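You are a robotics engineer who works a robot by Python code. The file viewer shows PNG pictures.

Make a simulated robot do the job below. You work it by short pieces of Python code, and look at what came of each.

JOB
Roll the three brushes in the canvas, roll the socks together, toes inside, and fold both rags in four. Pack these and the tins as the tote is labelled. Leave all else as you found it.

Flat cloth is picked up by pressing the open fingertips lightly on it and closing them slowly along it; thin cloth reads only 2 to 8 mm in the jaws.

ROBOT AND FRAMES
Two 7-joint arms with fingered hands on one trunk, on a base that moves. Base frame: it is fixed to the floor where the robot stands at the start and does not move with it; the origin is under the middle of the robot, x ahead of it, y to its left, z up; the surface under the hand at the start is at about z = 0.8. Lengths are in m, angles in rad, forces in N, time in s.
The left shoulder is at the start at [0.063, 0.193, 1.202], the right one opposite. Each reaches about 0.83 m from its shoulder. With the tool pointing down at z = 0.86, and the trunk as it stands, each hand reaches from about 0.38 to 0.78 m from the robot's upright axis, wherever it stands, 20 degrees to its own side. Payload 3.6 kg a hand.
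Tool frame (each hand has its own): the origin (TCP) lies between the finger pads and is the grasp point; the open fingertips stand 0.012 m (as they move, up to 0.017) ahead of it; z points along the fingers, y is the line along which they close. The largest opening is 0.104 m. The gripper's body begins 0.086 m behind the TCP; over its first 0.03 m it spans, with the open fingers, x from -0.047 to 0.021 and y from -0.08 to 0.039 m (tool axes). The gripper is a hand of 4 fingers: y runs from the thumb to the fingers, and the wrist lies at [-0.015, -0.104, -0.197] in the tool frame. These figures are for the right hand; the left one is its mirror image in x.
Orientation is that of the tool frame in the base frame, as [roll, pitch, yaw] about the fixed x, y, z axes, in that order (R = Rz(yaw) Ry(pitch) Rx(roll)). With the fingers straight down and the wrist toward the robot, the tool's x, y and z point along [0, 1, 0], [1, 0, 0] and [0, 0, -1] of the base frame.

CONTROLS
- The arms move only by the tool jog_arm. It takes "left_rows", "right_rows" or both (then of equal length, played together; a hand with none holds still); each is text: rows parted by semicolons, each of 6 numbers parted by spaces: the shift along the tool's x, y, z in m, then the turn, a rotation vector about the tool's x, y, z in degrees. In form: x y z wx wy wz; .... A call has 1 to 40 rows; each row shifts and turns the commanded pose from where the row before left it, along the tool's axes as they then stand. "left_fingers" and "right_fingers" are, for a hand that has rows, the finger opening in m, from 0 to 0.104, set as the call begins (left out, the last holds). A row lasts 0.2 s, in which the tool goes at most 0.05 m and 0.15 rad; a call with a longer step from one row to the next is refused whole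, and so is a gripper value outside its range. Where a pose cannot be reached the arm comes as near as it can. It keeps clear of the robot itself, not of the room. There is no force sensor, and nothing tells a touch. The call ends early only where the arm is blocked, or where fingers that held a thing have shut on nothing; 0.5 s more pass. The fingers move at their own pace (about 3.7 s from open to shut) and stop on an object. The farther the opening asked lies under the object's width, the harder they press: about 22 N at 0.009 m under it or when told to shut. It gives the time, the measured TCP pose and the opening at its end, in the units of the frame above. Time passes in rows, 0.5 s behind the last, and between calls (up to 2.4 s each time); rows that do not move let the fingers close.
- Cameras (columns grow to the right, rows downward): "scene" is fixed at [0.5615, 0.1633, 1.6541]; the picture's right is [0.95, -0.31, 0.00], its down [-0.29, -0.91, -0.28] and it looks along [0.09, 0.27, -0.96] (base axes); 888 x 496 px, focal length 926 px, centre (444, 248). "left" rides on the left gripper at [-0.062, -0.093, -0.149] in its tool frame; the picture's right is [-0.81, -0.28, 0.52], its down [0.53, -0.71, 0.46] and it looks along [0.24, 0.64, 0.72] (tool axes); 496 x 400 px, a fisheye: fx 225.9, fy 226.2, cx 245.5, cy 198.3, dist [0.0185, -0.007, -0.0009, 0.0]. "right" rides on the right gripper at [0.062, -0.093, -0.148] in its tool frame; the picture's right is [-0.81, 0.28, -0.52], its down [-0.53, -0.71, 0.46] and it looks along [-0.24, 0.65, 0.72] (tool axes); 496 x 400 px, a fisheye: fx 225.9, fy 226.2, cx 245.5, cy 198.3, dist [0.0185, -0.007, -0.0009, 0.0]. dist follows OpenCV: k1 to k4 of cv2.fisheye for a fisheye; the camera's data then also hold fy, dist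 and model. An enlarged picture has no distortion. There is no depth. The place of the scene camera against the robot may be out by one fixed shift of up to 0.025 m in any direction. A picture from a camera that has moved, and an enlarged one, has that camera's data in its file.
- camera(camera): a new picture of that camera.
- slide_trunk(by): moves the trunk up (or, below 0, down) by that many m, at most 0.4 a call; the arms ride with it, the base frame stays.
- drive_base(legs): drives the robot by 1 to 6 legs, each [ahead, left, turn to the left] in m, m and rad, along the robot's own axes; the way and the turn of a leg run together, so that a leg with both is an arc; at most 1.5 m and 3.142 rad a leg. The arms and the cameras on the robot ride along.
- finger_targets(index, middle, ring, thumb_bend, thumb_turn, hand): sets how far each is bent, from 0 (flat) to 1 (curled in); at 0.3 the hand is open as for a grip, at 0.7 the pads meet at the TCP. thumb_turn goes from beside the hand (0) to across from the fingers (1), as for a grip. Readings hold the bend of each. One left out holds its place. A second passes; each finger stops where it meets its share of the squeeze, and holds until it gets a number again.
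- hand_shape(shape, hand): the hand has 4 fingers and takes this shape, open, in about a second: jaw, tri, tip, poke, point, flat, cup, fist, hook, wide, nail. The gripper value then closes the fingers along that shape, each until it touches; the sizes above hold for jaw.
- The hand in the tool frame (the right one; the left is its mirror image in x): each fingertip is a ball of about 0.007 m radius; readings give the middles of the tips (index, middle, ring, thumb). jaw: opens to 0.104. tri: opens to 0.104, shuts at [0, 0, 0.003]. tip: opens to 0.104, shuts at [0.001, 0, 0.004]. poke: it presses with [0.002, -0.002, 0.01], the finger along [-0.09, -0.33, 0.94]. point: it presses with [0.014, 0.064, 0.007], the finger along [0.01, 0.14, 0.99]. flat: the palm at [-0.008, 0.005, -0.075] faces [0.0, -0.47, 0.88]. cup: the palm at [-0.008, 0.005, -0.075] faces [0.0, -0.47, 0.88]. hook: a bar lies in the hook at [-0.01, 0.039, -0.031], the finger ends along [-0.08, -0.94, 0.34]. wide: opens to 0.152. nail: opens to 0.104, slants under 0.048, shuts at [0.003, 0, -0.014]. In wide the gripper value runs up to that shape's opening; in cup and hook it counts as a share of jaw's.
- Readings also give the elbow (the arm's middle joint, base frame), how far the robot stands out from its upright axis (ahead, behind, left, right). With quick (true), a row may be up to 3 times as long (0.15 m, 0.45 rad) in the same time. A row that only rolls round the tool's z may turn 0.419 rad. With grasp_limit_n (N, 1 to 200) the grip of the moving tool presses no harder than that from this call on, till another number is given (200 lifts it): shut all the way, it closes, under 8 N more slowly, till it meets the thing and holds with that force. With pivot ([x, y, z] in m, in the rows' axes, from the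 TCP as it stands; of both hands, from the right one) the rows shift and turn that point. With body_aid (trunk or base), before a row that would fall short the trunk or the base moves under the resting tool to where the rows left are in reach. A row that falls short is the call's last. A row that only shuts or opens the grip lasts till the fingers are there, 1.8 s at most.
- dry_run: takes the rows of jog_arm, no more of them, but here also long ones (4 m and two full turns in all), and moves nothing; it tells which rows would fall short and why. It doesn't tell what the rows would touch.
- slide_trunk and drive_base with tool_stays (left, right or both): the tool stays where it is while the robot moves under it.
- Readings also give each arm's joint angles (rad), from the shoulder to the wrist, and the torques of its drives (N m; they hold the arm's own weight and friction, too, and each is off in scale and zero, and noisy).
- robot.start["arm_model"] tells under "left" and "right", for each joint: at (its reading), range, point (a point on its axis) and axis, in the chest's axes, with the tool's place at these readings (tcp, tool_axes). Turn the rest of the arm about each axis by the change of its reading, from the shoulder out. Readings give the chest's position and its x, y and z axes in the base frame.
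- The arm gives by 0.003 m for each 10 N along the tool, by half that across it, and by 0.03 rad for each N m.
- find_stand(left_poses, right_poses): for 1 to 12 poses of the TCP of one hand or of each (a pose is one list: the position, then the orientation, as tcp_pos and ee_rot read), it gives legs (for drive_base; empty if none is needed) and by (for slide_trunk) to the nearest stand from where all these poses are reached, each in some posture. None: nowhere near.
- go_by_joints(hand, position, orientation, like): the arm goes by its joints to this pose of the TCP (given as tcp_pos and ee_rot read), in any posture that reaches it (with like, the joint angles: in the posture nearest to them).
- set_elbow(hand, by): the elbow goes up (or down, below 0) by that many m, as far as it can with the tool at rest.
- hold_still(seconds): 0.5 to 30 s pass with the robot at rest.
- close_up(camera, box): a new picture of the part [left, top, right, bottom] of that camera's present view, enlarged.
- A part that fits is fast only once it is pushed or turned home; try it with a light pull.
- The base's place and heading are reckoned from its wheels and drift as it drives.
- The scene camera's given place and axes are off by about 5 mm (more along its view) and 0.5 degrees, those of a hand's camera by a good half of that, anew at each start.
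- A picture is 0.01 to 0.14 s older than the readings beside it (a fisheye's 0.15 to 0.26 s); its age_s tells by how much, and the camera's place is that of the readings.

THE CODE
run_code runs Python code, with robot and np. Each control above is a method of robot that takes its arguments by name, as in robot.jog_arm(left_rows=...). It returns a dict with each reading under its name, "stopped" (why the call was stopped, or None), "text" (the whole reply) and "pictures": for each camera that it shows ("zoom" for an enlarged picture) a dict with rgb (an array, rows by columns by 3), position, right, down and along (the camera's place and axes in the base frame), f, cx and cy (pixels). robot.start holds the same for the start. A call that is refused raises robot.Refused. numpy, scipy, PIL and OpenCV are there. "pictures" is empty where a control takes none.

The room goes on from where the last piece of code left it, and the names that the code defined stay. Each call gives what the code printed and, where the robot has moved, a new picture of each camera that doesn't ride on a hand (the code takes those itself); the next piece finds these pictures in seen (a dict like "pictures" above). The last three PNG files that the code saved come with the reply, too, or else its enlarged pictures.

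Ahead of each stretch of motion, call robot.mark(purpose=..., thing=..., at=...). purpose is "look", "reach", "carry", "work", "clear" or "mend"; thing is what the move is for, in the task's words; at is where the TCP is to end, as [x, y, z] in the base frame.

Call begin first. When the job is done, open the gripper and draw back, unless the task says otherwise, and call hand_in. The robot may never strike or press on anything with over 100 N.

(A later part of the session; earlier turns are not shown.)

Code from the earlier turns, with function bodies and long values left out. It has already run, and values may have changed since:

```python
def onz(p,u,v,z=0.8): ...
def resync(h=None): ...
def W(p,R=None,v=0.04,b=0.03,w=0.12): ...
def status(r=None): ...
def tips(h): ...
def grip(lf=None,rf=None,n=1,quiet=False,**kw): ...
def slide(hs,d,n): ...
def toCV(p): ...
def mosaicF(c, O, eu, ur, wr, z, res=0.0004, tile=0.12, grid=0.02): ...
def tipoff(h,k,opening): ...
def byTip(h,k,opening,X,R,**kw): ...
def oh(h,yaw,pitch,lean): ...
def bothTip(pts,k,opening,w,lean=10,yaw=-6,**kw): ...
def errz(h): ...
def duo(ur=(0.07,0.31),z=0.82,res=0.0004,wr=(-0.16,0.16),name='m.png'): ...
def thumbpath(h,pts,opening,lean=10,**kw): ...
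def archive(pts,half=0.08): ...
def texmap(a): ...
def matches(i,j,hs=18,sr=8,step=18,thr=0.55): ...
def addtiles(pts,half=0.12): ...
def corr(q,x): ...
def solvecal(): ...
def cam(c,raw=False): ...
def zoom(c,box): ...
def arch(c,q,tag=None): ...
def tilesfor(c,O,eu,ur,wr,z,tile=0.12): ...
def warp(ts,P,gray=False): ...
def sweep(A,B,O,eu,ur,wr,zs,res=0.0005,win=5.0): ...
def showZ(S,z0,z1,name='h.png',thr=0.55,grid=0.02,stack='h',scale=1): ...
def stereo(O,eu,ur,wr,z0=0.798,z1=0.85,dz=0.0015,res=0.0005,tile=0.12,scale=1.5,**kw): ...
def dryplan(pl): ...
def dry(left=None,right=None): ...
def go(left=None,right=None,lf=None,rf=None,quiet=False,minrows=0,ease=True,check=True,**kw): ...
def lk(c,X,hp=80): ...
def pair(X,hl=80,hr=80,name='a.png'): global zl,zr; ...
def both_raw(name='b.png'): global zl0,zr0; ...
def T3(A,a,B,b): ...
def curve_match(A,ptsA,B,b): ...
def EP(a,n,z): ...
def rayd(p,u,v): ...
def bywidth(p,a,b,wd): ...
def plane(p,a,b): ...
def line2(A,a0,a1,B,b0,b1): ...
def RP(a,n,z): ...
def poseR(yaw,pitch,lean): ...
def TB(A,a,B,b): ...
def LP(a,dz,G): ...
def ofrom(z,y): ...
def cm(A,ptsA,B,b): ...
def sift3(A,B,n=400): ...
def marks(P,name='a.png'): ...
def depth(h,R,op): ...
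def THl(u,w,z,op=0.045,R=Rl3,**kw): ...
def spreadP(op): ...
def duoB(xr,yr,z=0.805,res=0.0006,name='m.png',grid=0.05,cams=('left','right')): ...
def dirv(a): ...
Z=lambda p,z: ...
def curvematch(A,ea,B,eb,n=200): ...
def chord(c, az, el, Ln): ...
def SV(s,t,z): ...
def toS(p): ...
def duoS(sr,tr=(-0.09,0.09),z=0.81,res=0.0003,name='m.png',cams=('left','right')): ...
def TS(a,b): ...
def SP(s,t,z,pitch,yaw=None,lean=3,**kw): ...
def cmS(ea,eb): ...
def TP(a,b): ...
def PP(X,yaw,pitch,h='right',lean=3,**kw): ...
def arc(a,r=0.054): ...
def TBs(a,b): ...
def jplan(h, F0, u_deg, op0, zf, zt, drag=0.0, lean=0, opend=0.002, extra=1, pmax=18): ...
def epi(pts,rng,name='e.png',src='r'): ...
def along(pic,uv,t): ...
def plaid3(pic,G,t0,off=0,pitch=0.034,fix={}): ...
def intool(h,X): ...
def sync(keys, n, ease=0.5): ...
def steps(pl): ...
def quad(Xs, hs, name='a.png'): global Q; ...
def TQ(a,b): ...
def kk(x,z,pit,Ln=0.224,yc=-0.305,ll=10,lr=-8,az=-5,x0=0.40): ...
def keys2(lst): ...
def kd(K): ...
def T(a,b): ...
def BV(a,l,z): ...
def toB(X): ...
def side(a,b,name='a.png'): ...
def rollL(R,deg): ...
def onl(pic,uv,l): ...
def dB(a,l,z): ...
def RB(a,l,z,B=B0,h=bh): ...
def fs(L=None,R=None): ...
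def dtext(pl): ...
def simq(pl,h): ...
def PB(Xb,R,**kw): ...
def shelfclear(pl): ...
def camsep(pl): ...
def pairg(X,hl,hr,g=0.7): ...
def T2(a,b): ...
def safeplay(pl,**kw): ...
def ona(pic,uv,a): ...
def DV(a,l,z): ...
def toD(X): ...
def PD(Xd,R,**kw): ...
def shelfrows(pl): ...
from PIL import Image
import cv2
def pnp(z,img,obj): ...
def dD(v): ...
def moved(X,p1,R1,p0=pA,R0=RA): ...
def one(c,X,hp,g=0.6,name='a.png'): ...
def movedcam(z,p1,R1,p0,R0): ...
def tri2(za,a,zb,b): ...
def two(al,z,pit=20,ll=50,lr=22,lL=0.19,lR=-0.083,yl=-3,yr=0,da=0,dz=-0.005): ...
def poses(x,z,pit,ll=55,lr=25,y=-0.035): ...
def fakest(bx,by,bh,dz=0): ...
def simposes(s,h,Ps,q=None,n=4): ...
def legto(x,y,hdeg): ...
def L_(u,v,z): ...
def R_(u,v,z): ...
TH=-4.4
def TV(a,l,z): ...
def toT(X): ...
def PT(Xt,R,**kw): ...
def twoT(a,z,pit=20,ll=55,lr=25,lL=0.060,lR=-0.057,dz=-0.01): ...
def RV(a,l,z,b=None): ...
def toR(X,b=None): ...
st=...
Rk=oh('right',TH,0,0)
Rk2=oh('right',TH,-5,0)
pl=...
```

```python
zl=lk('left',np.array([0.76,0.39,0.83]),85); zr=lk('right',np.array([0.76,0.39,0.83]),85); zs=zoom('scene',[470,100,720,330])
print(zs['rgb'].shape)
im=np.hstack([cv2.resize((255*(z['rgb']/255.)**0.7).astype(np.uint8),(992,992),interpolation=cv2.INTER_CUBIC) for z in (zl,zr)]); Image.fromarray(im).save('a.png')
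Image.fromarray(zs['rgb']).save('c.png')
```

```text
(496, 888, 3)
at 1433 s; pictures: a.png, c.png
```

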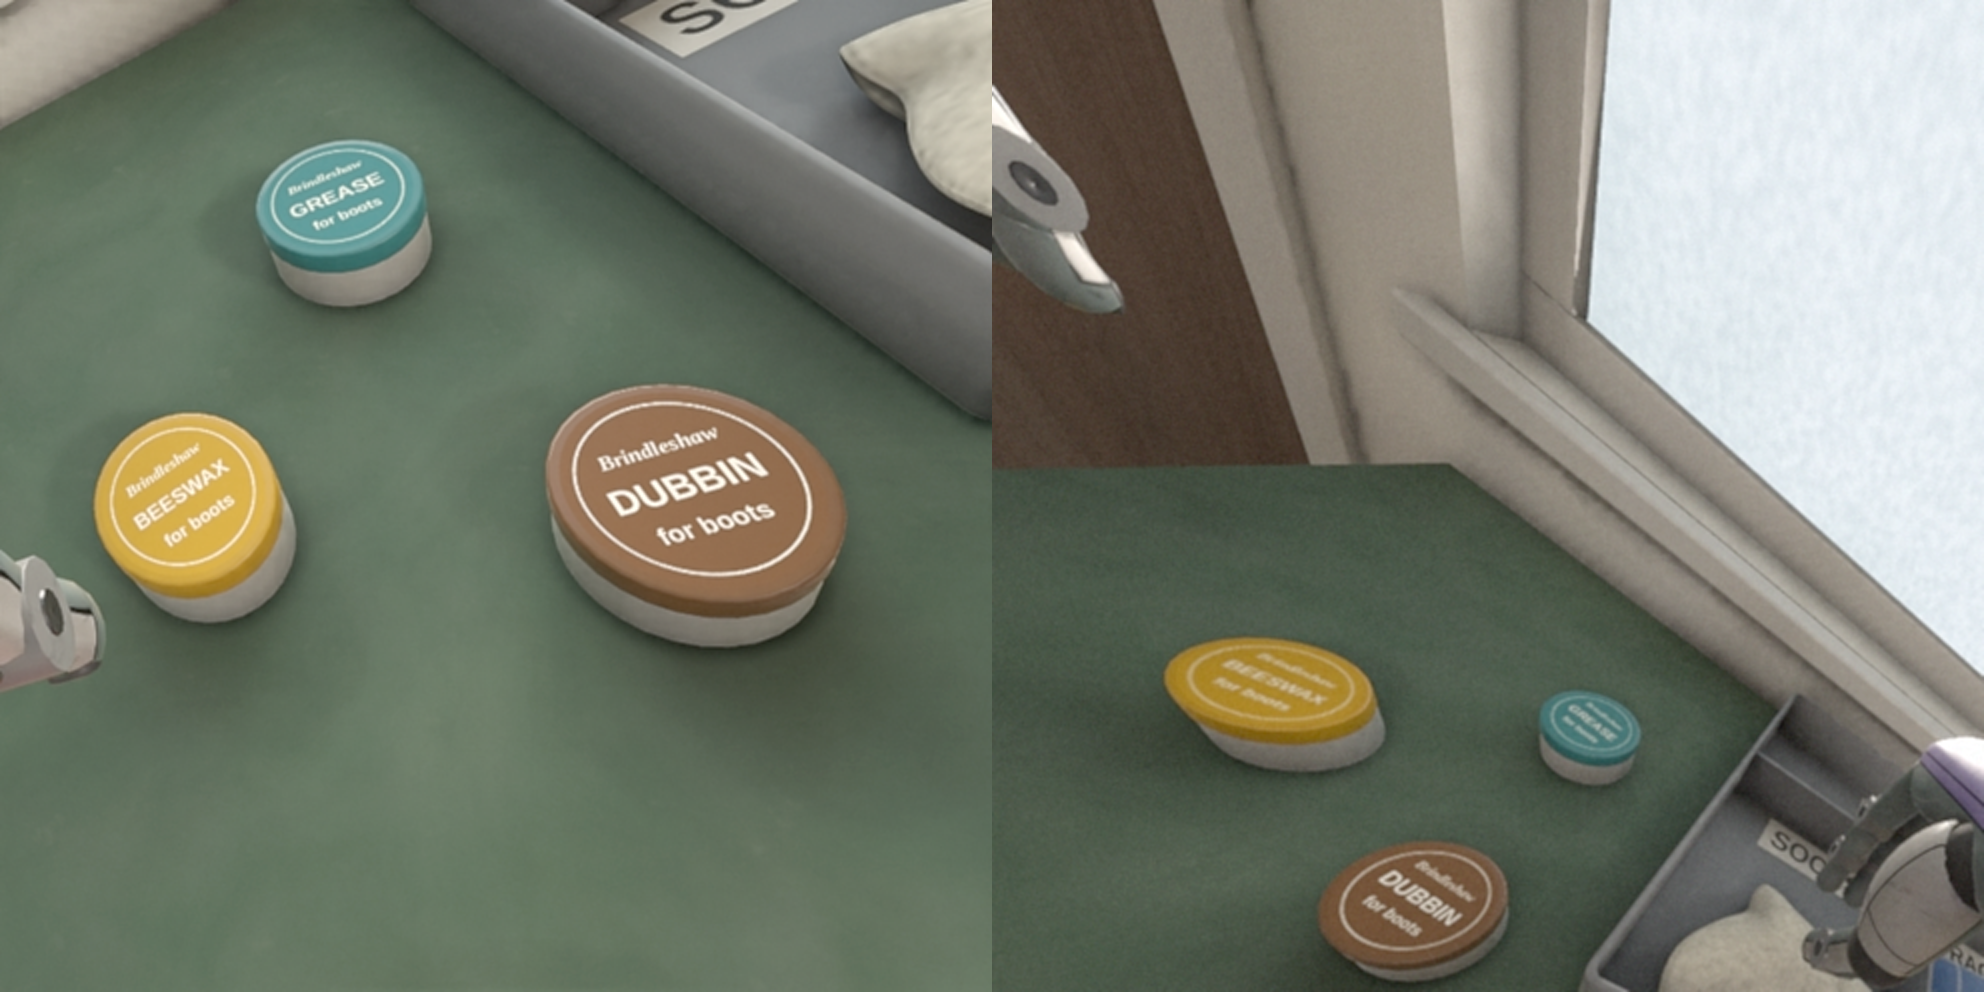

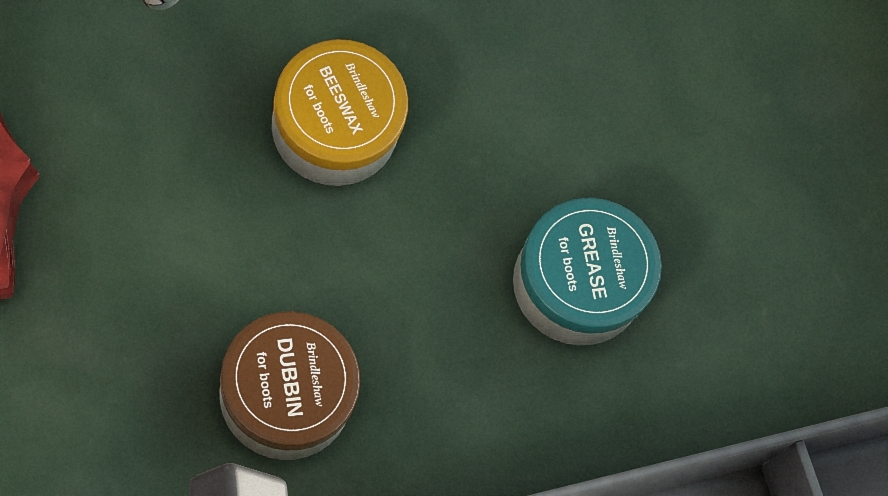

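```python
TIN={}
for nm,a,b,s_ in (('GREASE',(337,195),(1591,724),(594,262)),('BEESWAX',(183,494),(1273,683),(341,101)),('DUBBIN',(688,484),(1419,898),(290,377))):
    X,e=TBs(a,b); X2,e2=tri2(zl,(a[0]/2,a[1]/2),zs,s_); TIN[nm]=X
    print(nm,np.round(X,4),np.round(e[0],4),np.round(X2,4),round(e2,4), np.round(onz(zs,*s_,X[2]),4))
z=TIN['DUBBIN'][2]
print('diam',np.linalg.norm(onz(zs,221,380,z)-onz(zs,359,380,z)),np.linalg.norm(onz(zs,274,103,z)-onz(zs,408,103,z)),np.linalg.norm(onz(zs,521,263,z)-onz(zs,661,263,z)))
```

```text
GREASE [0.8379 0.3455 0.8339] 0.0003 [0.8326 0.3511 0.8446] 0.0073 [0.8393 0.3563 0.8339]
BEESWAX [0.7634 0.4484 0.8345] 0.0001 [0.7526 0.4496 0.8571] 0.0057 [0.7602 0.4601 0.8345]
DUBBIN [0.7001 0.3395 0.8349] 0.0002 [0.6951 0.3447 0.8481] 0.0004 [0.6971 0.3476 0.8349]
diam 0.05853819338303595 0.059254293431452214 0.0604258736518127
at 1433 s; pictures: none, as the robot has not moved
```

```python
RLt=oh('left',-35,3,0); RRt=oh('right',22,5,0)
def tinpose(h,X,R,z=0.8175):
    sx=-0.002 if h=='right' else 0.002
    c=np.array([X[0],X[1],z]); return c-R@np.array([sx,0,0.0035])
pL=tinpose('left',TIN['BEESWAX'],RLt); pR=tinpose('right',TIN['DUBBIN'],RRt)
L=[W(pL+[-0.01,0.012,0.10],oh('left',-22,6,3)),W(pL+[0,0,0.05],RLt),W(pL,RLt)]
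R=[W([0.715,0.27,0.915],oh('right',10,4,0)),W(pR+[0,0,0.05],RRt),W(pR,RRt)]
pl=sync({'left':L,'right':R},16,0.4)
print(dtext(pl),camsep(pl)); steps(pl)
robot.mark(purpose='reach',thing='tins',at=list(map(float,pR)))
# stop 3 cm above for the fingers to be open
p1={h:v[:12] for h,v in pl.items()}; p2={h:v[12:] for h,v in pl.items()}
print([np.round(v[11][0],3) for v in pl.values()])
if camsep(pl)>0.095:
    safeplay(pl,lf=0.08,rf=0.08)
    print(np.round(tips('left'),4),np.round(tips('right'),4))
    zl=lk('left',pL,70); zr=lk('right',pR,70)
    im=np.hstack([cv2.resize((255*(z['rgb']/255.)**0.7).astype(np.uint8),(992,992),interpolation=cv2.INTER_CUBIC) for z in (zl,zr)]); Image.fromarray(im).save('a.png')
```

```text
['every row is in reach'] 0.11108664312052378
left max step 0.0129 max rot 0.064
right max step 0.0243 max rot 0.053
dist [0.279 0.263 0.246 0.227 0.208 0.189 0.167 0.146 0.13  0.123 0.123 0.123 0.123 0.123 0.123 0.123]
[array([0.762, 0.447, 0.852]), array([0.699, 0.341, 0.853])]
left: p=[0.7624 0.4469 0.8215] err=[0.3 0.  0.5]mm 0.2deg open=0.0781 q=[ 1.08  0.55 -0.54  1.35  0.89 -1.02 -0.24]
right: p=[0.6985 0.342  0.8199] err=[-0.6  0.8 -1.1]mm 0.3deg open=0.0796 q=[ 1.56  0.24 -1.57  1.44  0.52 -0.93  1.03]
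t 1436.7 stopped None chest [0.1754, 0.2975, 1.2096] base [0.1283, 0.3005, -0.082]
[[0.7976 0.4149 0.8195]
 [0.8076 0.4289 0.8203]
 [0.8167 0.4436 0.8244]
 [0.7234 0.4737 0.8161]] [[0.7398 0.3651 0.8201]
 [0.7462 0.3492 0.8205]
 [0.7525 0.3331 0.823 ]
 [0.6544 0.3243 0.8127]]
at 1437 s; pictures: scene, a.png
```

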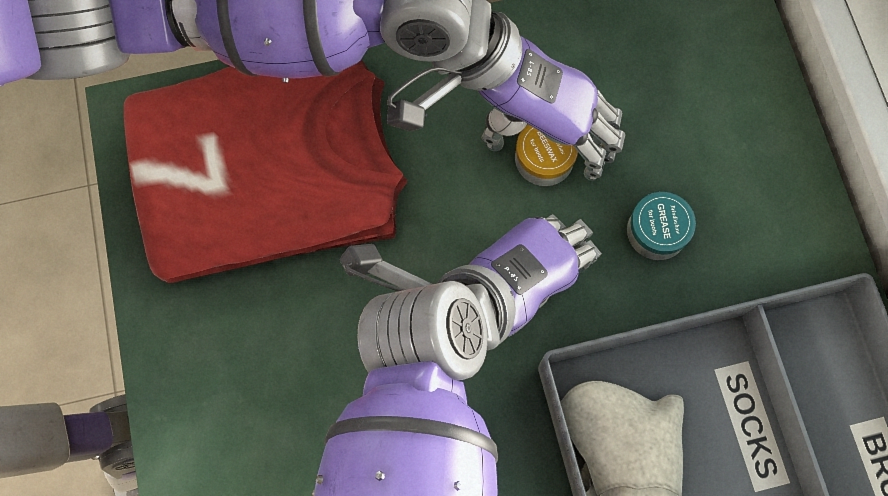

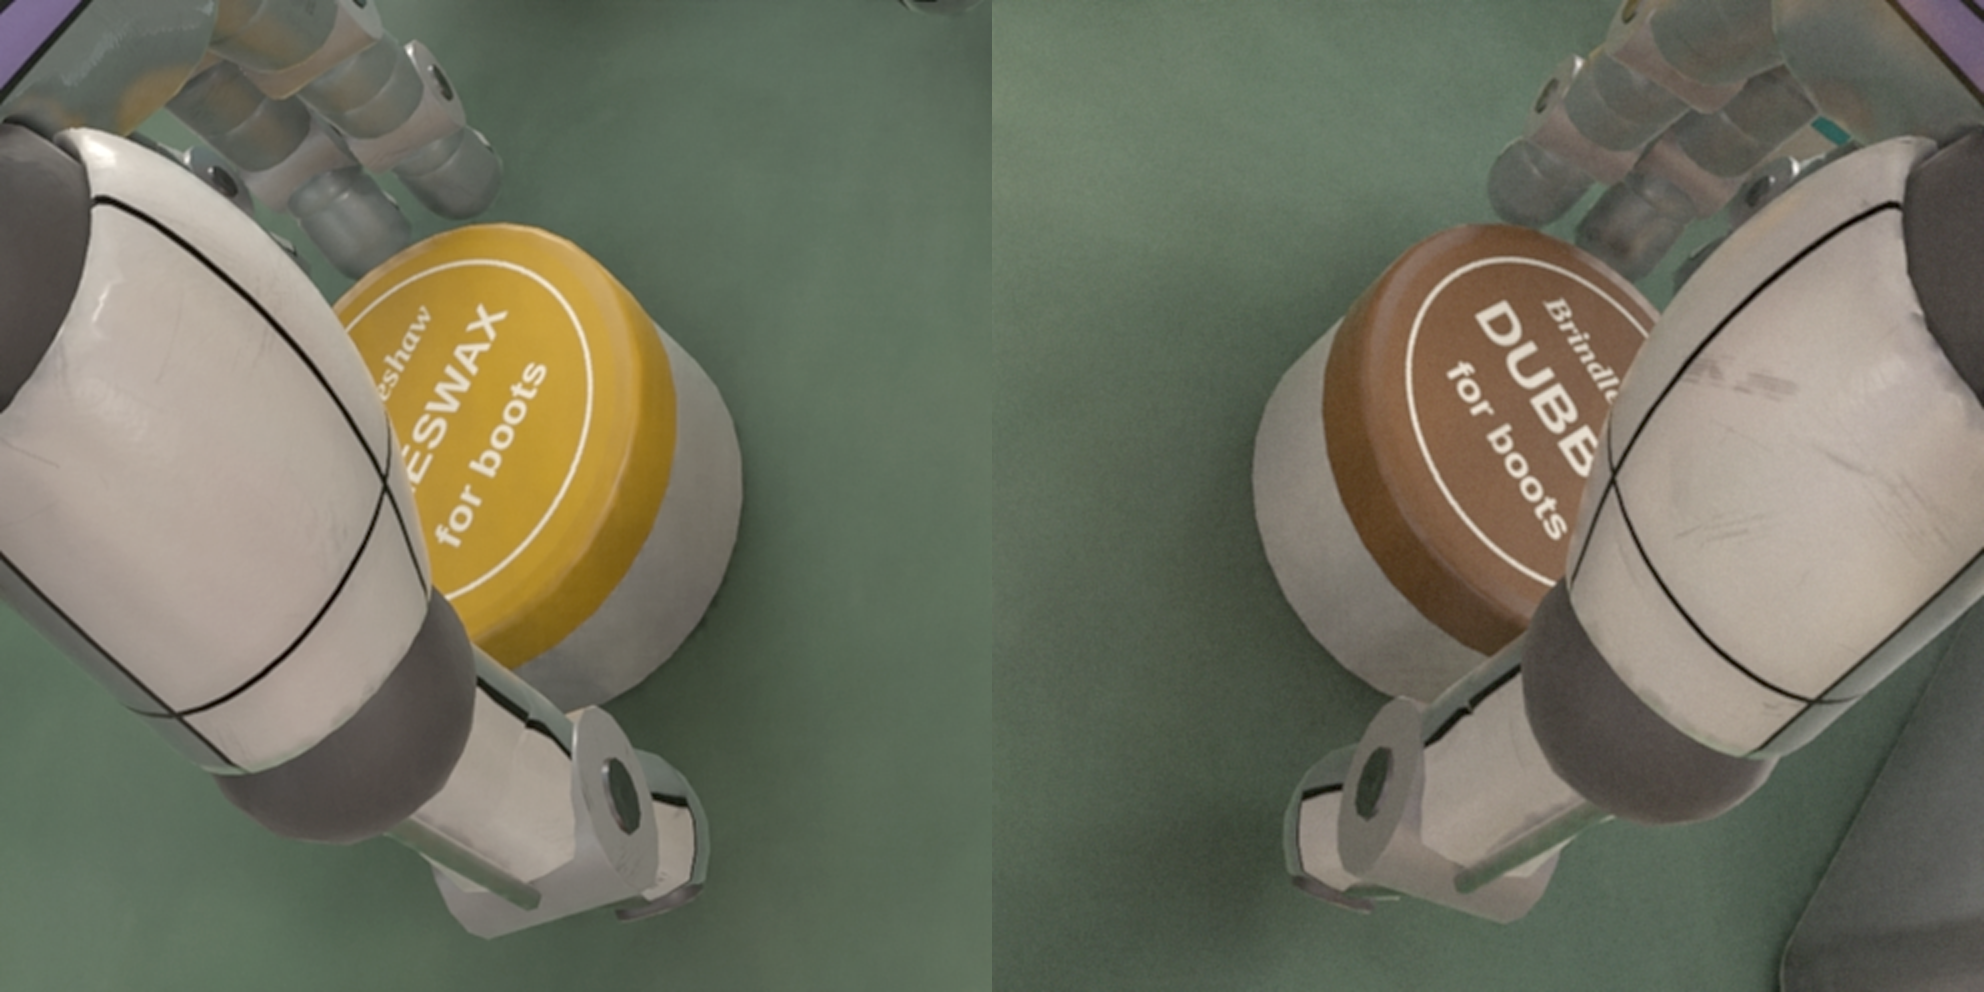

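```python
grip(lf=0.0,rf=0.0,grasp_limit_n=12)
bh=np.degrees(st['robot x, y, heading'][2])
L=[W(pL+[0,0,0.04],RLt),W(pL+[-0.01,0.005,0.09],oh('left',-25,3,0)),W(RV(0.60,0.19,0.935),oh('left',bh-5,3,0))]
R=[W(pR+[0,0,0.045],RRt),W(pR+[0.005,-0.06,0.10],oh('right',12,5,0)),W(RV(0.63,-0.17,0.935),oh('right',bh,5,0))]
pl=sync({'left':L,'right':R},15,0.4)
print(dtext(pl),camsep(pl))
robot.mark(purpose='carry',thing='tins',at=list(map(float,TV(0.125,-0.143,0.826))))
ol,orr=st['left_opening'],st['right_opening']
if 0.05<ol<0.062 and 0.05<orr<0.062: safeplay(pl)
zs=zoom('scene',[0,330,260,496]); Image.fromarray((255*(zs['rgb']/255.)**0.7).astype(np.uint8)).save('c.png')
both_raw(); print(st['stands out'])
```

```text
left: p=[0.7624 0.4469 0.8212] err=[0.3 0.  0.2]mm 0.1deg open=0.0491 q=[ 1.08  0.55 -0.54  1.35  0.89 -1.02 -0.24]
right: p=[0.6987 0.3417 0.8202] err=[-0.4  0.5 -0.8]mm 0.3deg open=0.0483 q=[ 1.56  0.24 -1.57  1.44  0.52 -0.94  1.03]
t 1438.6 stopped None chest [0.1754, 0.2975, 1.2096] base [0.1283, 0.3005, -0.082]
['every row is in reach'] 0.11021631146834511
[0.68, 0.26, 0.42, 0.3]
at 1439 s; pictures: scene, c.png, b.png
```

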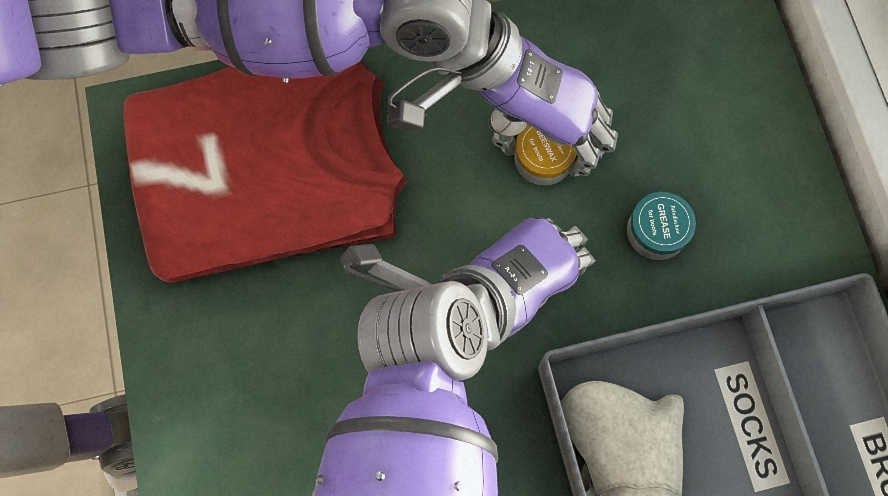

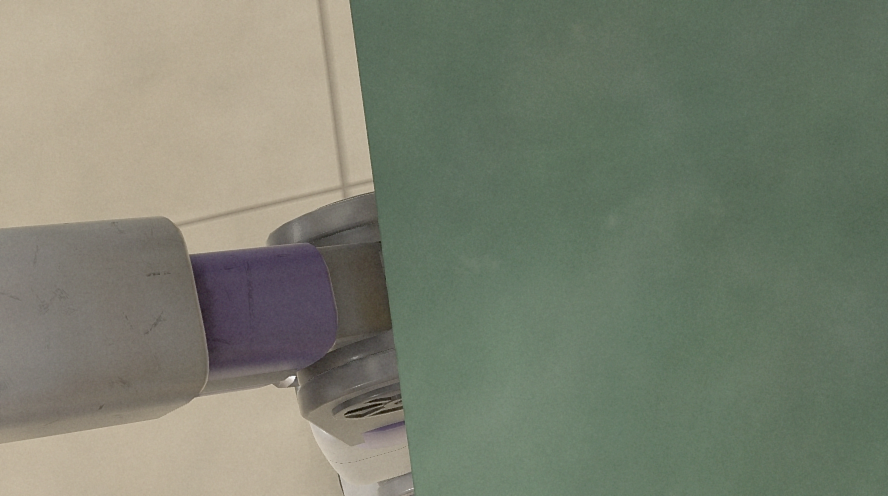

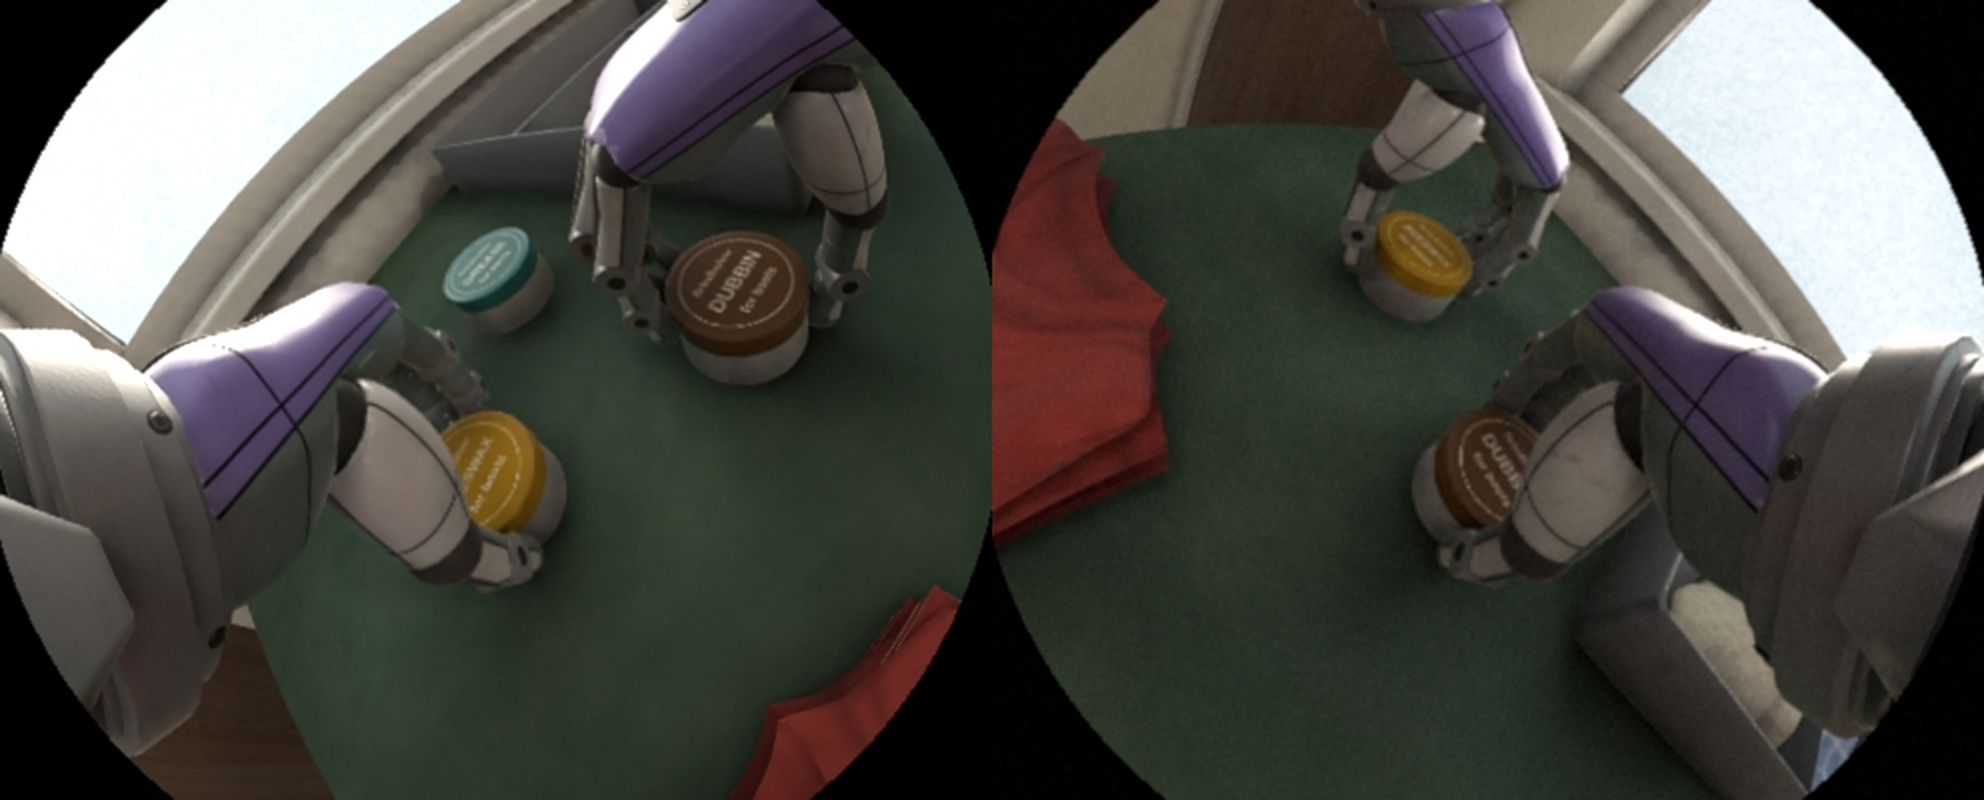

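```python
safeplay(pl)
print(st['left_fingertips'],st['right_fingertips'])
Rr=oh('right',TH,5,0); Rl=oh('left',TH,3,0)
def tp(h,a,R,z=0.8215): return tinpose(h,TV(a,-0.1435,0),R,z)
for b in ((0.118,0.0,-4.4,0),(0.118,0.0,-4.4,-0.1),(0.118,0.0,-4.4,-0.15),(0.112,-0.03,5,0),(0.112,-0.03,5,-0.08)):
    s=fakest(*b)
    print(b,simposes(s,'right',[(tp('right',0.13,Rr,0.9),Rr),(tp('right',0.13,Rr),Rr)]).round(2)[-1])
for b in ((0.10,-0.28,-4.4,0),(0.10,-0.2,-4.4,0),(0.10,-0.2,-4.4,-0.1),(0.11,-0.12,-4.4,-0.12)):
    s=fakest(*b)
    print(b,simposes(s,'left',[(tp('left',0.05,Rl,0.9),Rl),(tp('left',0.05,Rl),Rl)]).round(2)[-1])
print(robot.start['text'][:1500])
```

```text
left: p=[0.7418 0.441  0.9357] err=[-0.   0.3  0.7]mm 0.3deg open=0.0489 q=[ 1.13  0.56 -0.51  1.76  0.53 -1.44  0.46]
right: p=[0.7415 0.0803 0.9348] err=[-0.8  0.8 -0.2]mm 0.2deg open=0.0483 q=[ 1.72  0.77 -1.4   1.65  0.75 -1.11  1.02]
t 1442.2 stopped None chest [0.1755, 0.2979, 1.2096] base [0.1283, 0.3005, -0.082]
[[-0.0064, 0.0313, 0.0042], [0.0108, 0.0315, 0.0039], [0.0275, 0.0243, 0.0], [0.0003, -0.0327, 0.0028]] [[0.006, 0.0318, 0.0038], [-0.0111, 0.0322, 0.0043], [-0.028, 0.0256, 0.0008], [-0.0005, -0.0329, 0.0029]]
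(0.118, 0.0, -4.4, 0) [ 1.67  0.02 -1.31  0.19  1.02 -0.53  0.34 11.35  0.04]
(0.118, 0.0, -4.4, -0.1) [ 1.81  0.15 -1.33  0.48  1.   -0.8   0.45  0.01  0.  ]
(0.118, 0.0, -4.4, -0.15) [ 1.88  0.2  -1.32  0.59  1.   -0.91  0.48  0.    0.  ]
(0.112, -0.03, 5, 0) [ 1.64  0.29 -1.38  0.51  0.9  -0.65  0.63  0.02  0.  ]
(0.112, -0.03, 5, -0.08) [ 1.75  0.43 -1.37  0.8   0.88 -0.86  0.71  0.    0.  ]
(0.1, -0.28, -4.4, 0) [ 1.26  0.26 -0.64  1.08  0.32 -1.04  0.47  0.    0.  ]
(0.1, -0.2, -4.4, 0) [ 1.33  0.09 -0.72  0.94  0.22 -1.04  0.59  0.    0.  ]
(0.1, -0.2, -4.4, -0.1) [ 1.43  0.13 -0.7   1.14  0.3  -1.29  0.57  0.    0.  ]
(0.11, -0.12, -4.4, -0.12) [ 1.52 -0.04 -0.76  1.01  0.23 -1.32  0.67  0.    0.  ]
clock: 0.0
left_tcp_pos: [0.4246, 0.3949, 1.0185]
left_ee_rot: [3.14, 0.0, 1.569]
left_opening: 0.1037
left_shape: jaw
left_bend: [0.3, 0.3, 0.3, 0.3, 0.97]
left_fingertips: [[-0.0066, 0.0581, 0.004], [0.0104, 0.0592, 0.0041], [0.0282, 0.0601, 0.0007], [-0.0006, -0.0592, 0.0018]]
left_joint angles: [0.501, 0.949, 0.449, 2.15, 1.026, -1.667, 0.236]
left_joint torques: [6.52, 10.66, 4.76, 2.84, -0.05, 0.54, 0.17]
left_elbow: [0.099, 0.454, 1.033]
right_tcp_pos: [0.4847, 0.0178, 0.9694]
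right_ee_rot: [3.141, 0.0, 1.569]
right_opening: 0.1037
right_shape: jaw
right_bend: [0.3, 0.3, 0.3, 0.3, 0.97]
right_fingertips: [[0.0061, 0.0589, 0.0031], [-0.011, 0.0588, 0.0041], [-0.0282, 0.0595, 0.0002], [0.0002, -0.0599, 0.0013]]
right_joint angles: [1.724, 0.38, -1.389, 1.997, 0.703, -1.71, 1.468]
right_joint torques: [15.91, -0.51, 6.69, 0.93, -0.52, 0.64, 0.18]
right_elbow: [0.352, -0.282, 1.123]
trunk travel left (down, up): [-0.434, 0.103]
robot x, y, heading: [-0.0002, 0.001, 0.001]
stands out: [0.56, 0.26, 0.53, 0.34]
chest position: [0.0444, 0.0, 1.2108]
chest axes: [[0.9054, 0.0, -0.4246], [0.0, 1.0, 0.0], [0.4246, 0.0, 0.9054]]
at 1442 s; pictures: scene
```

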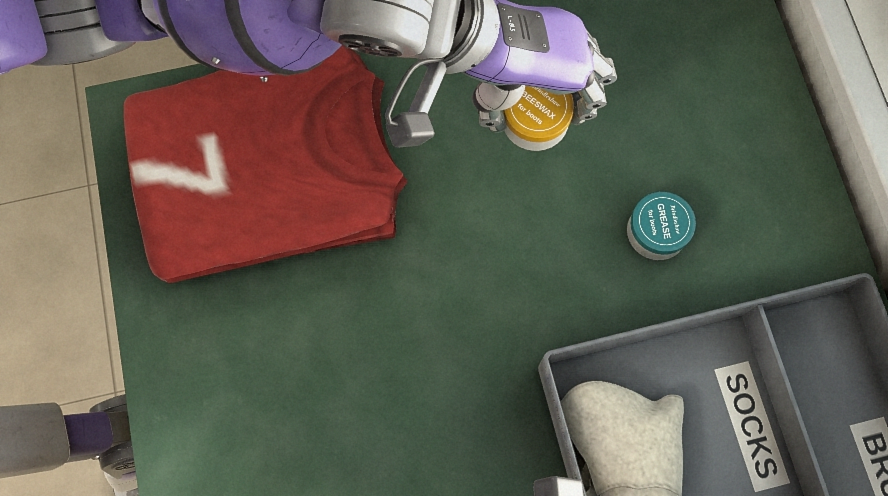

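```python
st=robot.drive_base(legs=[legto(0.113,-0.03,5)]); resync(); status()
w=W(tp('right',0.125,Rr,0.895),Rr)
pl=sync({'right':[w]},9); print(dtext(pl))
safeplay(pl)
pairg(TV(0.12,-0.143,0.84),60,85,0.55)
```

```text
left: p=[0.6992 0.199  0.9352] err=[0. 0. 0.]mm 0.0deg open=0.0489 q=[ 1.13  0.56 -0.51  1.75  0.53 -1.44  0.46]
right: p=[ 0.7571 -0.157   0.9345] err=[0. 0. 0.]mm 0.0deg open=0.0487 q=[ 1.72  0.77 -1.4   1.65  0.75 -1.11  1.03]
t 1445.7 stopped None chest [0.1634, -0.0347, 1.2096] base [0.1168, -0.0384, 0.076]
['every row is in reach']
left: p=[0.6989 0.1982 0.9355] err=[-0.3 -0.8  0.3]mm 0.1deg open=0.0483 q=[ 1.13  0.56 -0.51  1.75  0.53 -1.44  0.46]
right: p=[ 0.8749 -0.1928  0.8989] err=[-0.6 -1.2  0.4]mm 0.2deg open=0.0487 q=[ 1.72  0.44 -1.35  0.88  0.82 -0.89  0.78]
t 1448.0 stopped None chest [0.1631, -0.0356, 1.2096] base [0.1167, -0.0387, 0.076]
right pic starts at col 992 (992, 992, 3) (992, 992, 3)
at 1448 s; pictures: scene, a.png
```

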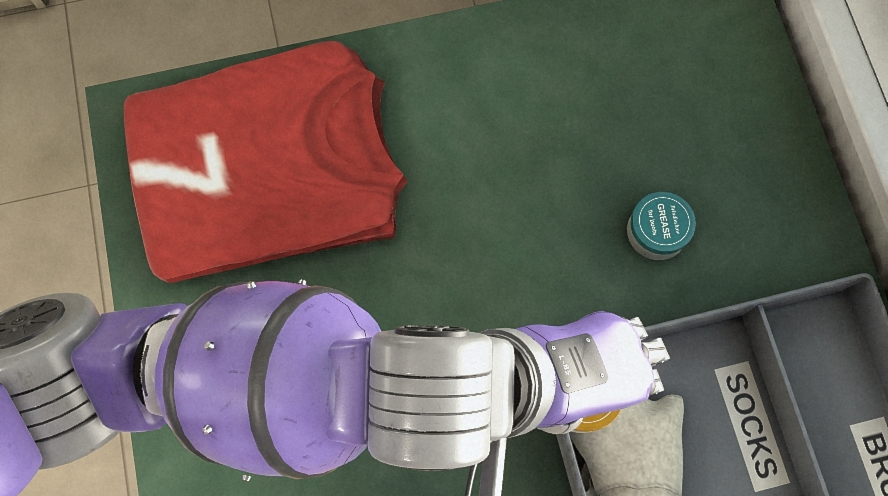

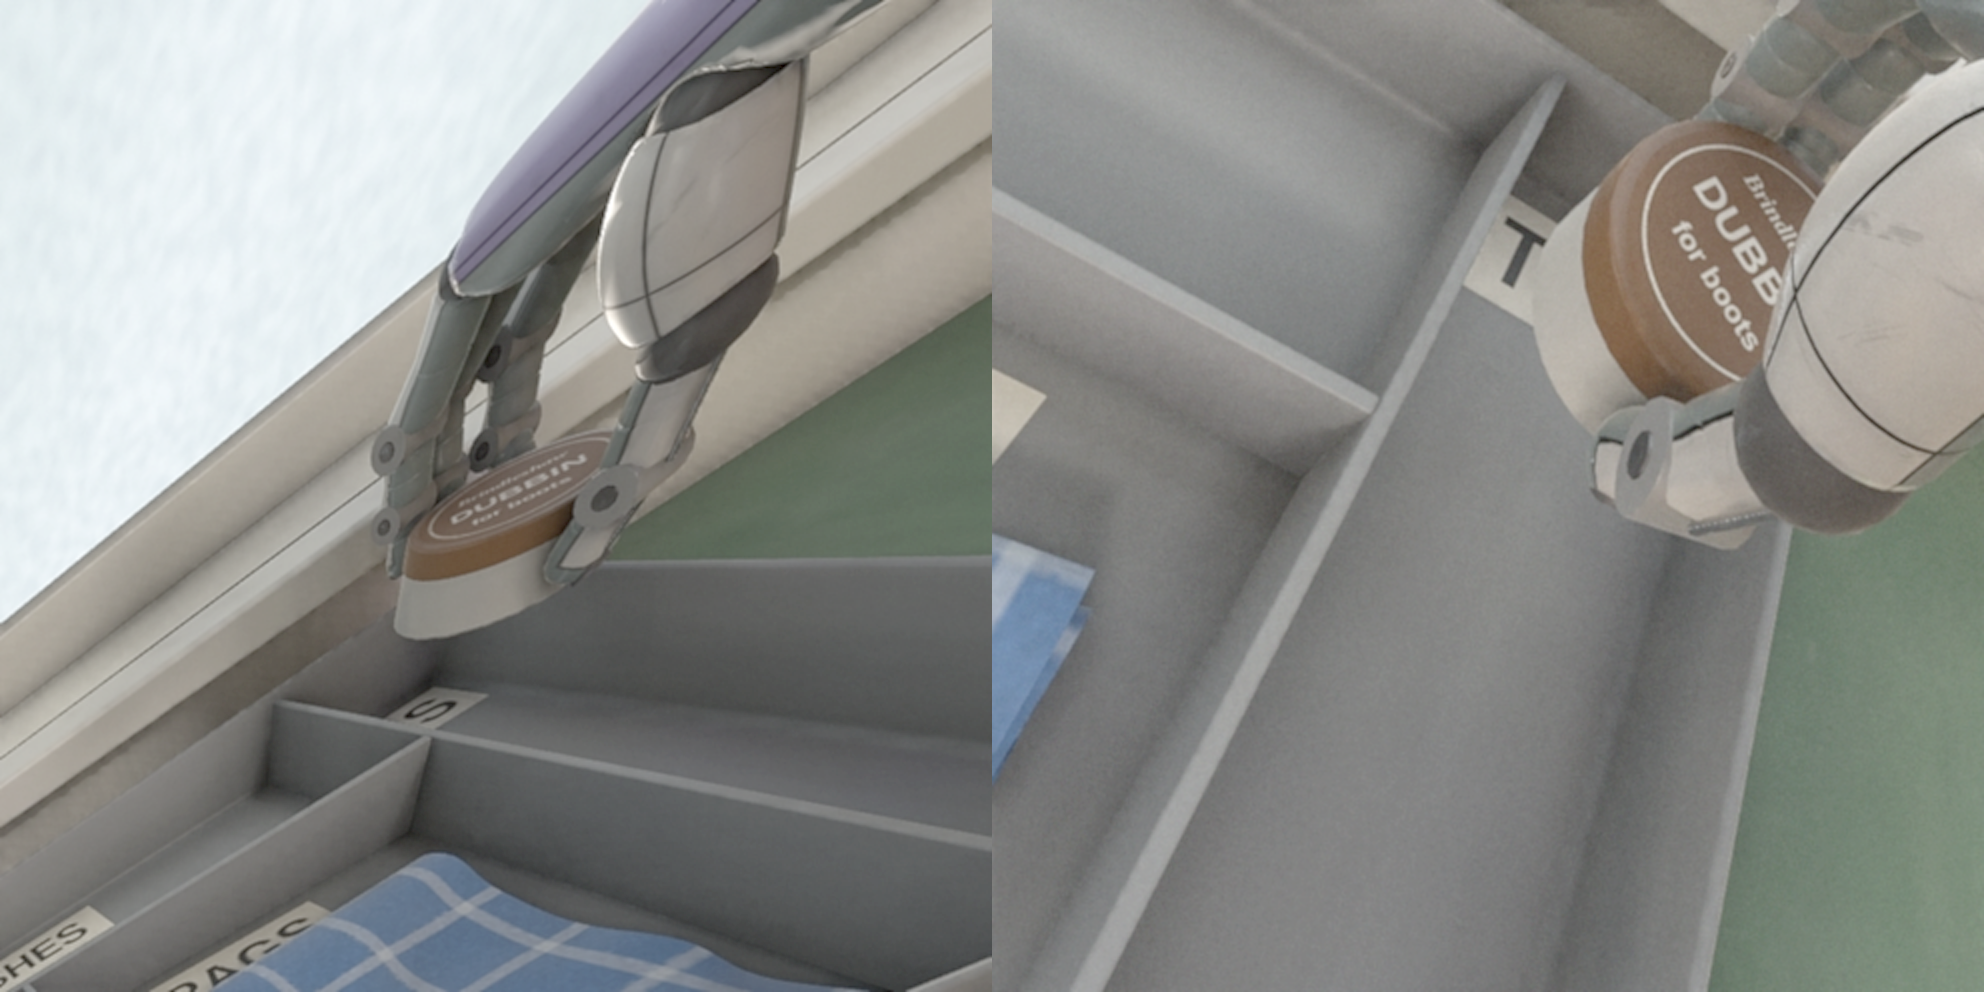

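```python
for nm,a,b in (('junction',(432,735),(1380,408)),('far junction',(277,702),(1562,80)),('RAGS label corner',(320,903),(1046,398)),('floor junction',(412,832),(1300,476))):
    X,e=TBs(a,b); print(nm,toT(X),np.round(e[0],4))
print('divider',toT(R_(1240,683,0.851)),toT(R_(1090,985,0.851)),'right wall',toT(R_(1783,540,0.852)),toT(R_(1697,985,0.852)),'floor right',toT(R_(1660,560,0.805)),toT(R_(1560,985,0.805)))
print('tin lid centre',toT(TBs((520,488),(1745,262))[0]))
```

```text
junction [ 0.0975 -0.1094  0.8506] 0.0007
far junction [ 0.1949 -0.113   0.8501] 0.0001
RAGS label corner [ 0.0861 -0.0577  0.8048] 0.0028
floor junction [ 0.0953 -0.1085  0.8051] 0.0013
divider [ 0.0499 -0.1089  0.851 ] [ 0.0135 -0.1092  0.851 ] right wall [ 0.1129 -0.2017  0.852 ] [ 0.0364 -0.2002  0.852 ] floor right [ 0.1164 -0.1975  0.805 ] [ 0.0335 -0.1995  0.805 ]
tin lid centre [ 0.122  -0.1443  0.9137]
at 1448 s; pictures: none, as the robot has not moved
```

```python
def tp(h,a,R,z=0.8212,l=-0.154): return tinpose(h,TV(a,l,0),R,z)
pl=sync({'right':[W(tp('right',0.122,Rr,0.872),Rr),W(tp('right',0.122,Rr),Rr)]},9,0.6)
robot.mark(purpose='carry',thing='tins',at=list(map(float,tp('right',0.122,Rr))))
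if safeplay(pl):
    robot.mark(purpose='clear',thing='tins',at=list(map(float,tp('right',0.06,Rr,0.93))))
    grip(rf=0.068,quiet=True)
    print(st['right_fingertips'])
    pl=sync({'right':[W(tp('right',0.122,Rr,0.87),Rr),W(tp('right',0.07,Rr,0.925,-0.17),Rr)]},8,0.4)
    safeplay(pl)
pairg(TV(0.1,-0.15,0.83),50,75,0.55)
```

```text
left: p=[0.699  0.1984 0.9354] err=[-0.2 -0.6  0.2]mm 0.1deg open=0.0475 q=[ 1.13  0.56 -0.51  1.75  0.53 -1.44  0.46]
right: p=[ 0.8716 -0.203   0.8243] err=[-0.1 -1.1 -0.4]mm 0.2deg open=0.0487 q=[ 1.62  0.38 -1.39  0.7   0.81 -0.71  0.76]
t 1450.2 stopped None chest [0.1633, -0.0354, 1.2092] base [0.1167, -0.0387, 0.076]
[[0.0063, 0.0399, 0.004], [-0.0105, 0.0413, 0.0042], [-0.0282, 0.0406, 0.0013], [-0.0007, -0.0427, 0.0035]]
left: p=[0.6987 0.1983 0.9354] err=[-0.5 -0.7  0.2]mm 0.0deg open=0.0483 q=[ 1.13  0.56 -0.51  1.75  0.53 -1.44  0.46]
right: p=[ 0.8174 -0.2145  0.9285] err=[-1.2 -0.6  0. ]mm 0.3deg open=0.0683 q=[ 1.72  0.7  -1.38  1.35  0.77 -1.04  0.96]
t 1453.3 stopped None chest [0.1627, -0.0356, 1.2101] base [0.1167, -0.0387, 0.078]
right pic starts at col 992 (992, 992, 3) (992, 992, 3)
at 1453 s; pictures: scene, a.png
```

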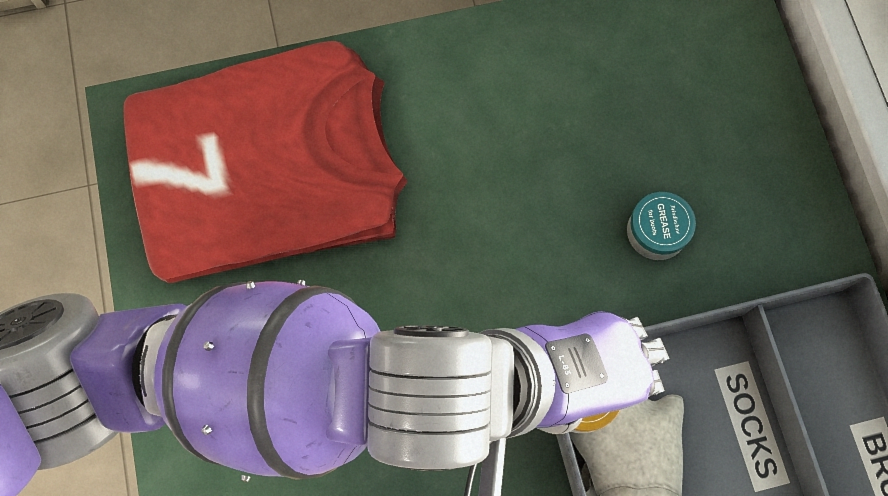

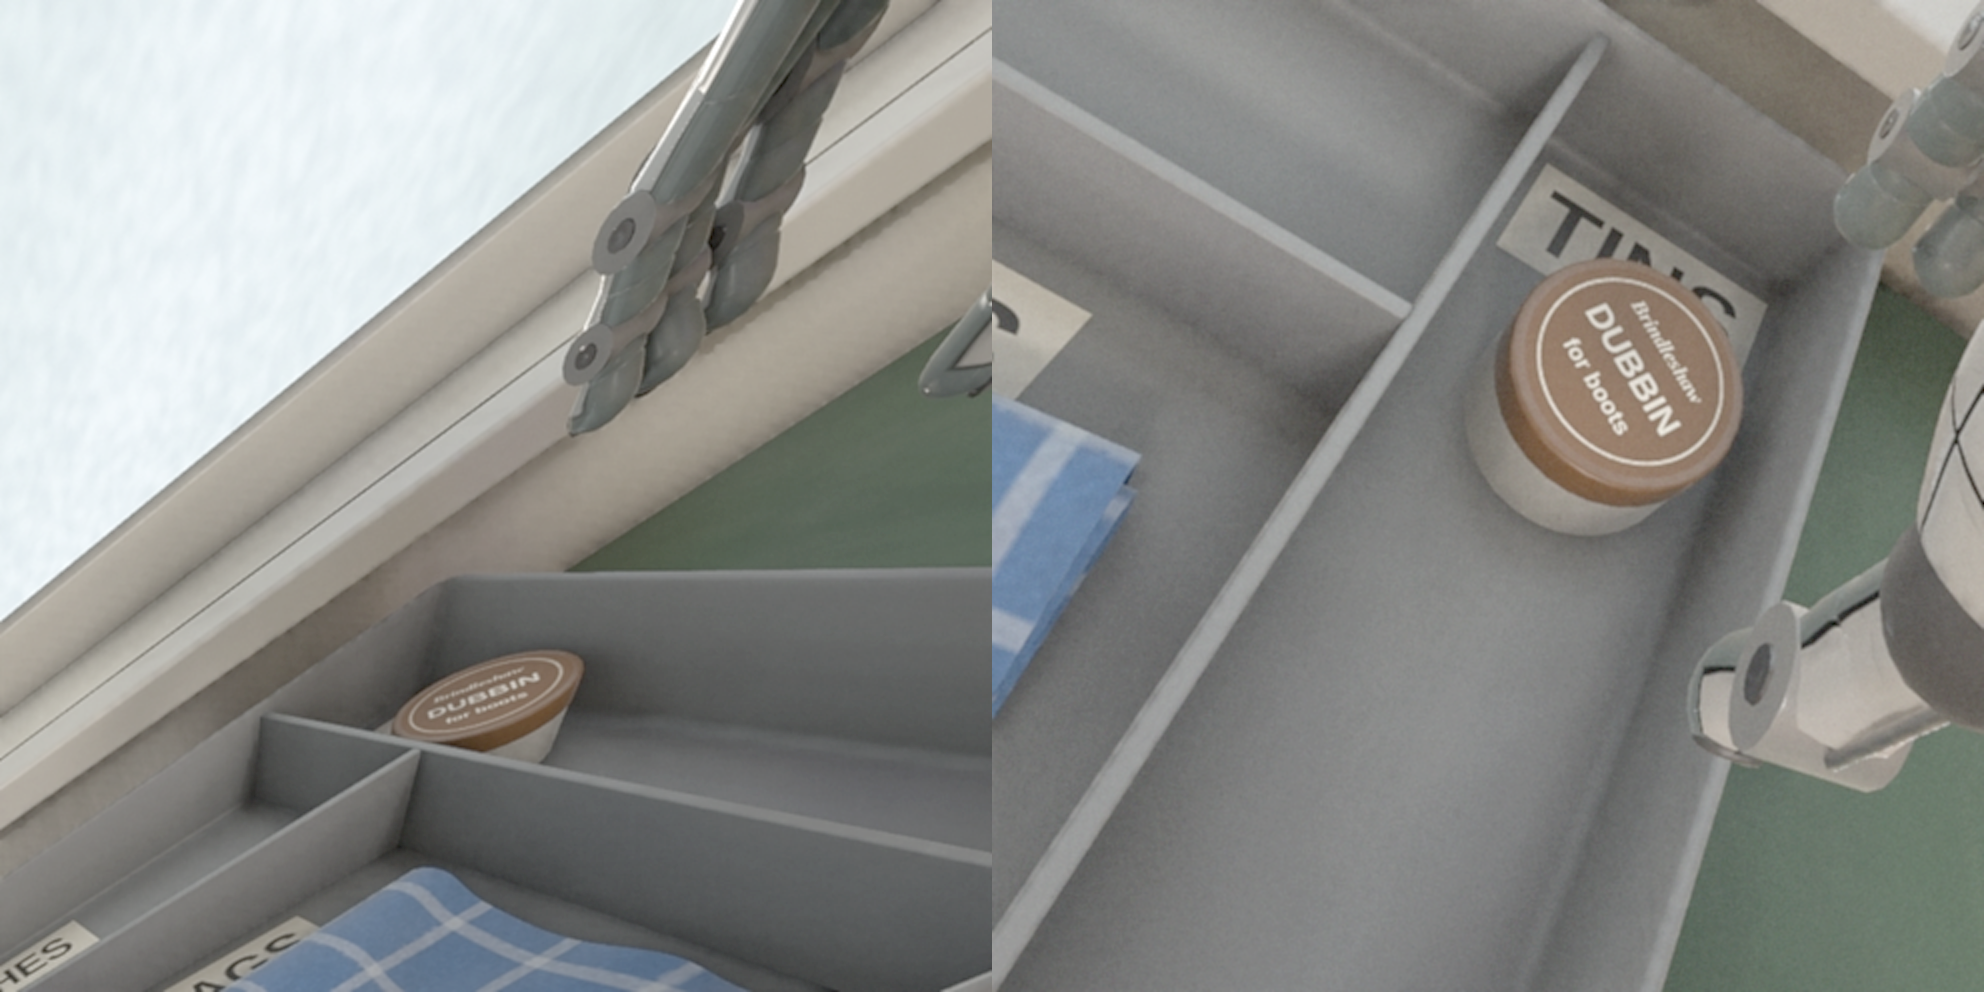

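```python
robot.mark(purpose='carry',thing='tins',at=list(map(float,tp('left',0.04,Rl))))
st=robot.drive_base(legs=[legto(0.088,-0.28,-5)]); resync(); status()
pl=sync({'left':[W(tp('left',0.04,Rl,0.89),Rl)]},8); print(dtext(pl))
safeplay(pl)
pairg(TV(0.05,-0.15,0.84),85,60,0.55)
```

```text
left: p=[ 0.7037 -0.1491  0.9353] err=[0. 0. 0.]mm 0.0deg open=0.0483 q=[ 1.13  0.56 -0.51  1.75  0.53 -1.44  0.46]
right: p=[ 0.7528 -0.5761  0.9286] err=[0. 0. 0.]mm 0.0deg open=0.0683 q=[ 1.72  0.7  -1.38  1.34  0.78 -1.04  0.96]
t 1456.2 stopped None chest [0.1365, -0.2911, 1.2101] base [0.0882, -0.2857, -0.085]
['every row is in reach']
left: p=[ 0.7893 -0.1995  0.8934] err=[-0.4  0.1 -0.1]mm 0.2deg open=0.0483 q=[ 1.31  0.29 -0.6   1.23  0.36 -1.23  0.46]
right: p=[ 0.7526 -0.5771  0.9286] err=[-0.2 -1.   0. ]mm 0.0deg open=0.0683 q=[ 1.72  0.7  -1.38  1.34  0.78 -1.04  0.96]
t 1458.8 stopped None chest [0.1363, -0.292, 1.2101] base [0.0882, -0.286, -0.085]
right pic starts at col 992 (992, 992, 3) (992, 992, 3)
at 1459 s; pictures: scene, a.png
```

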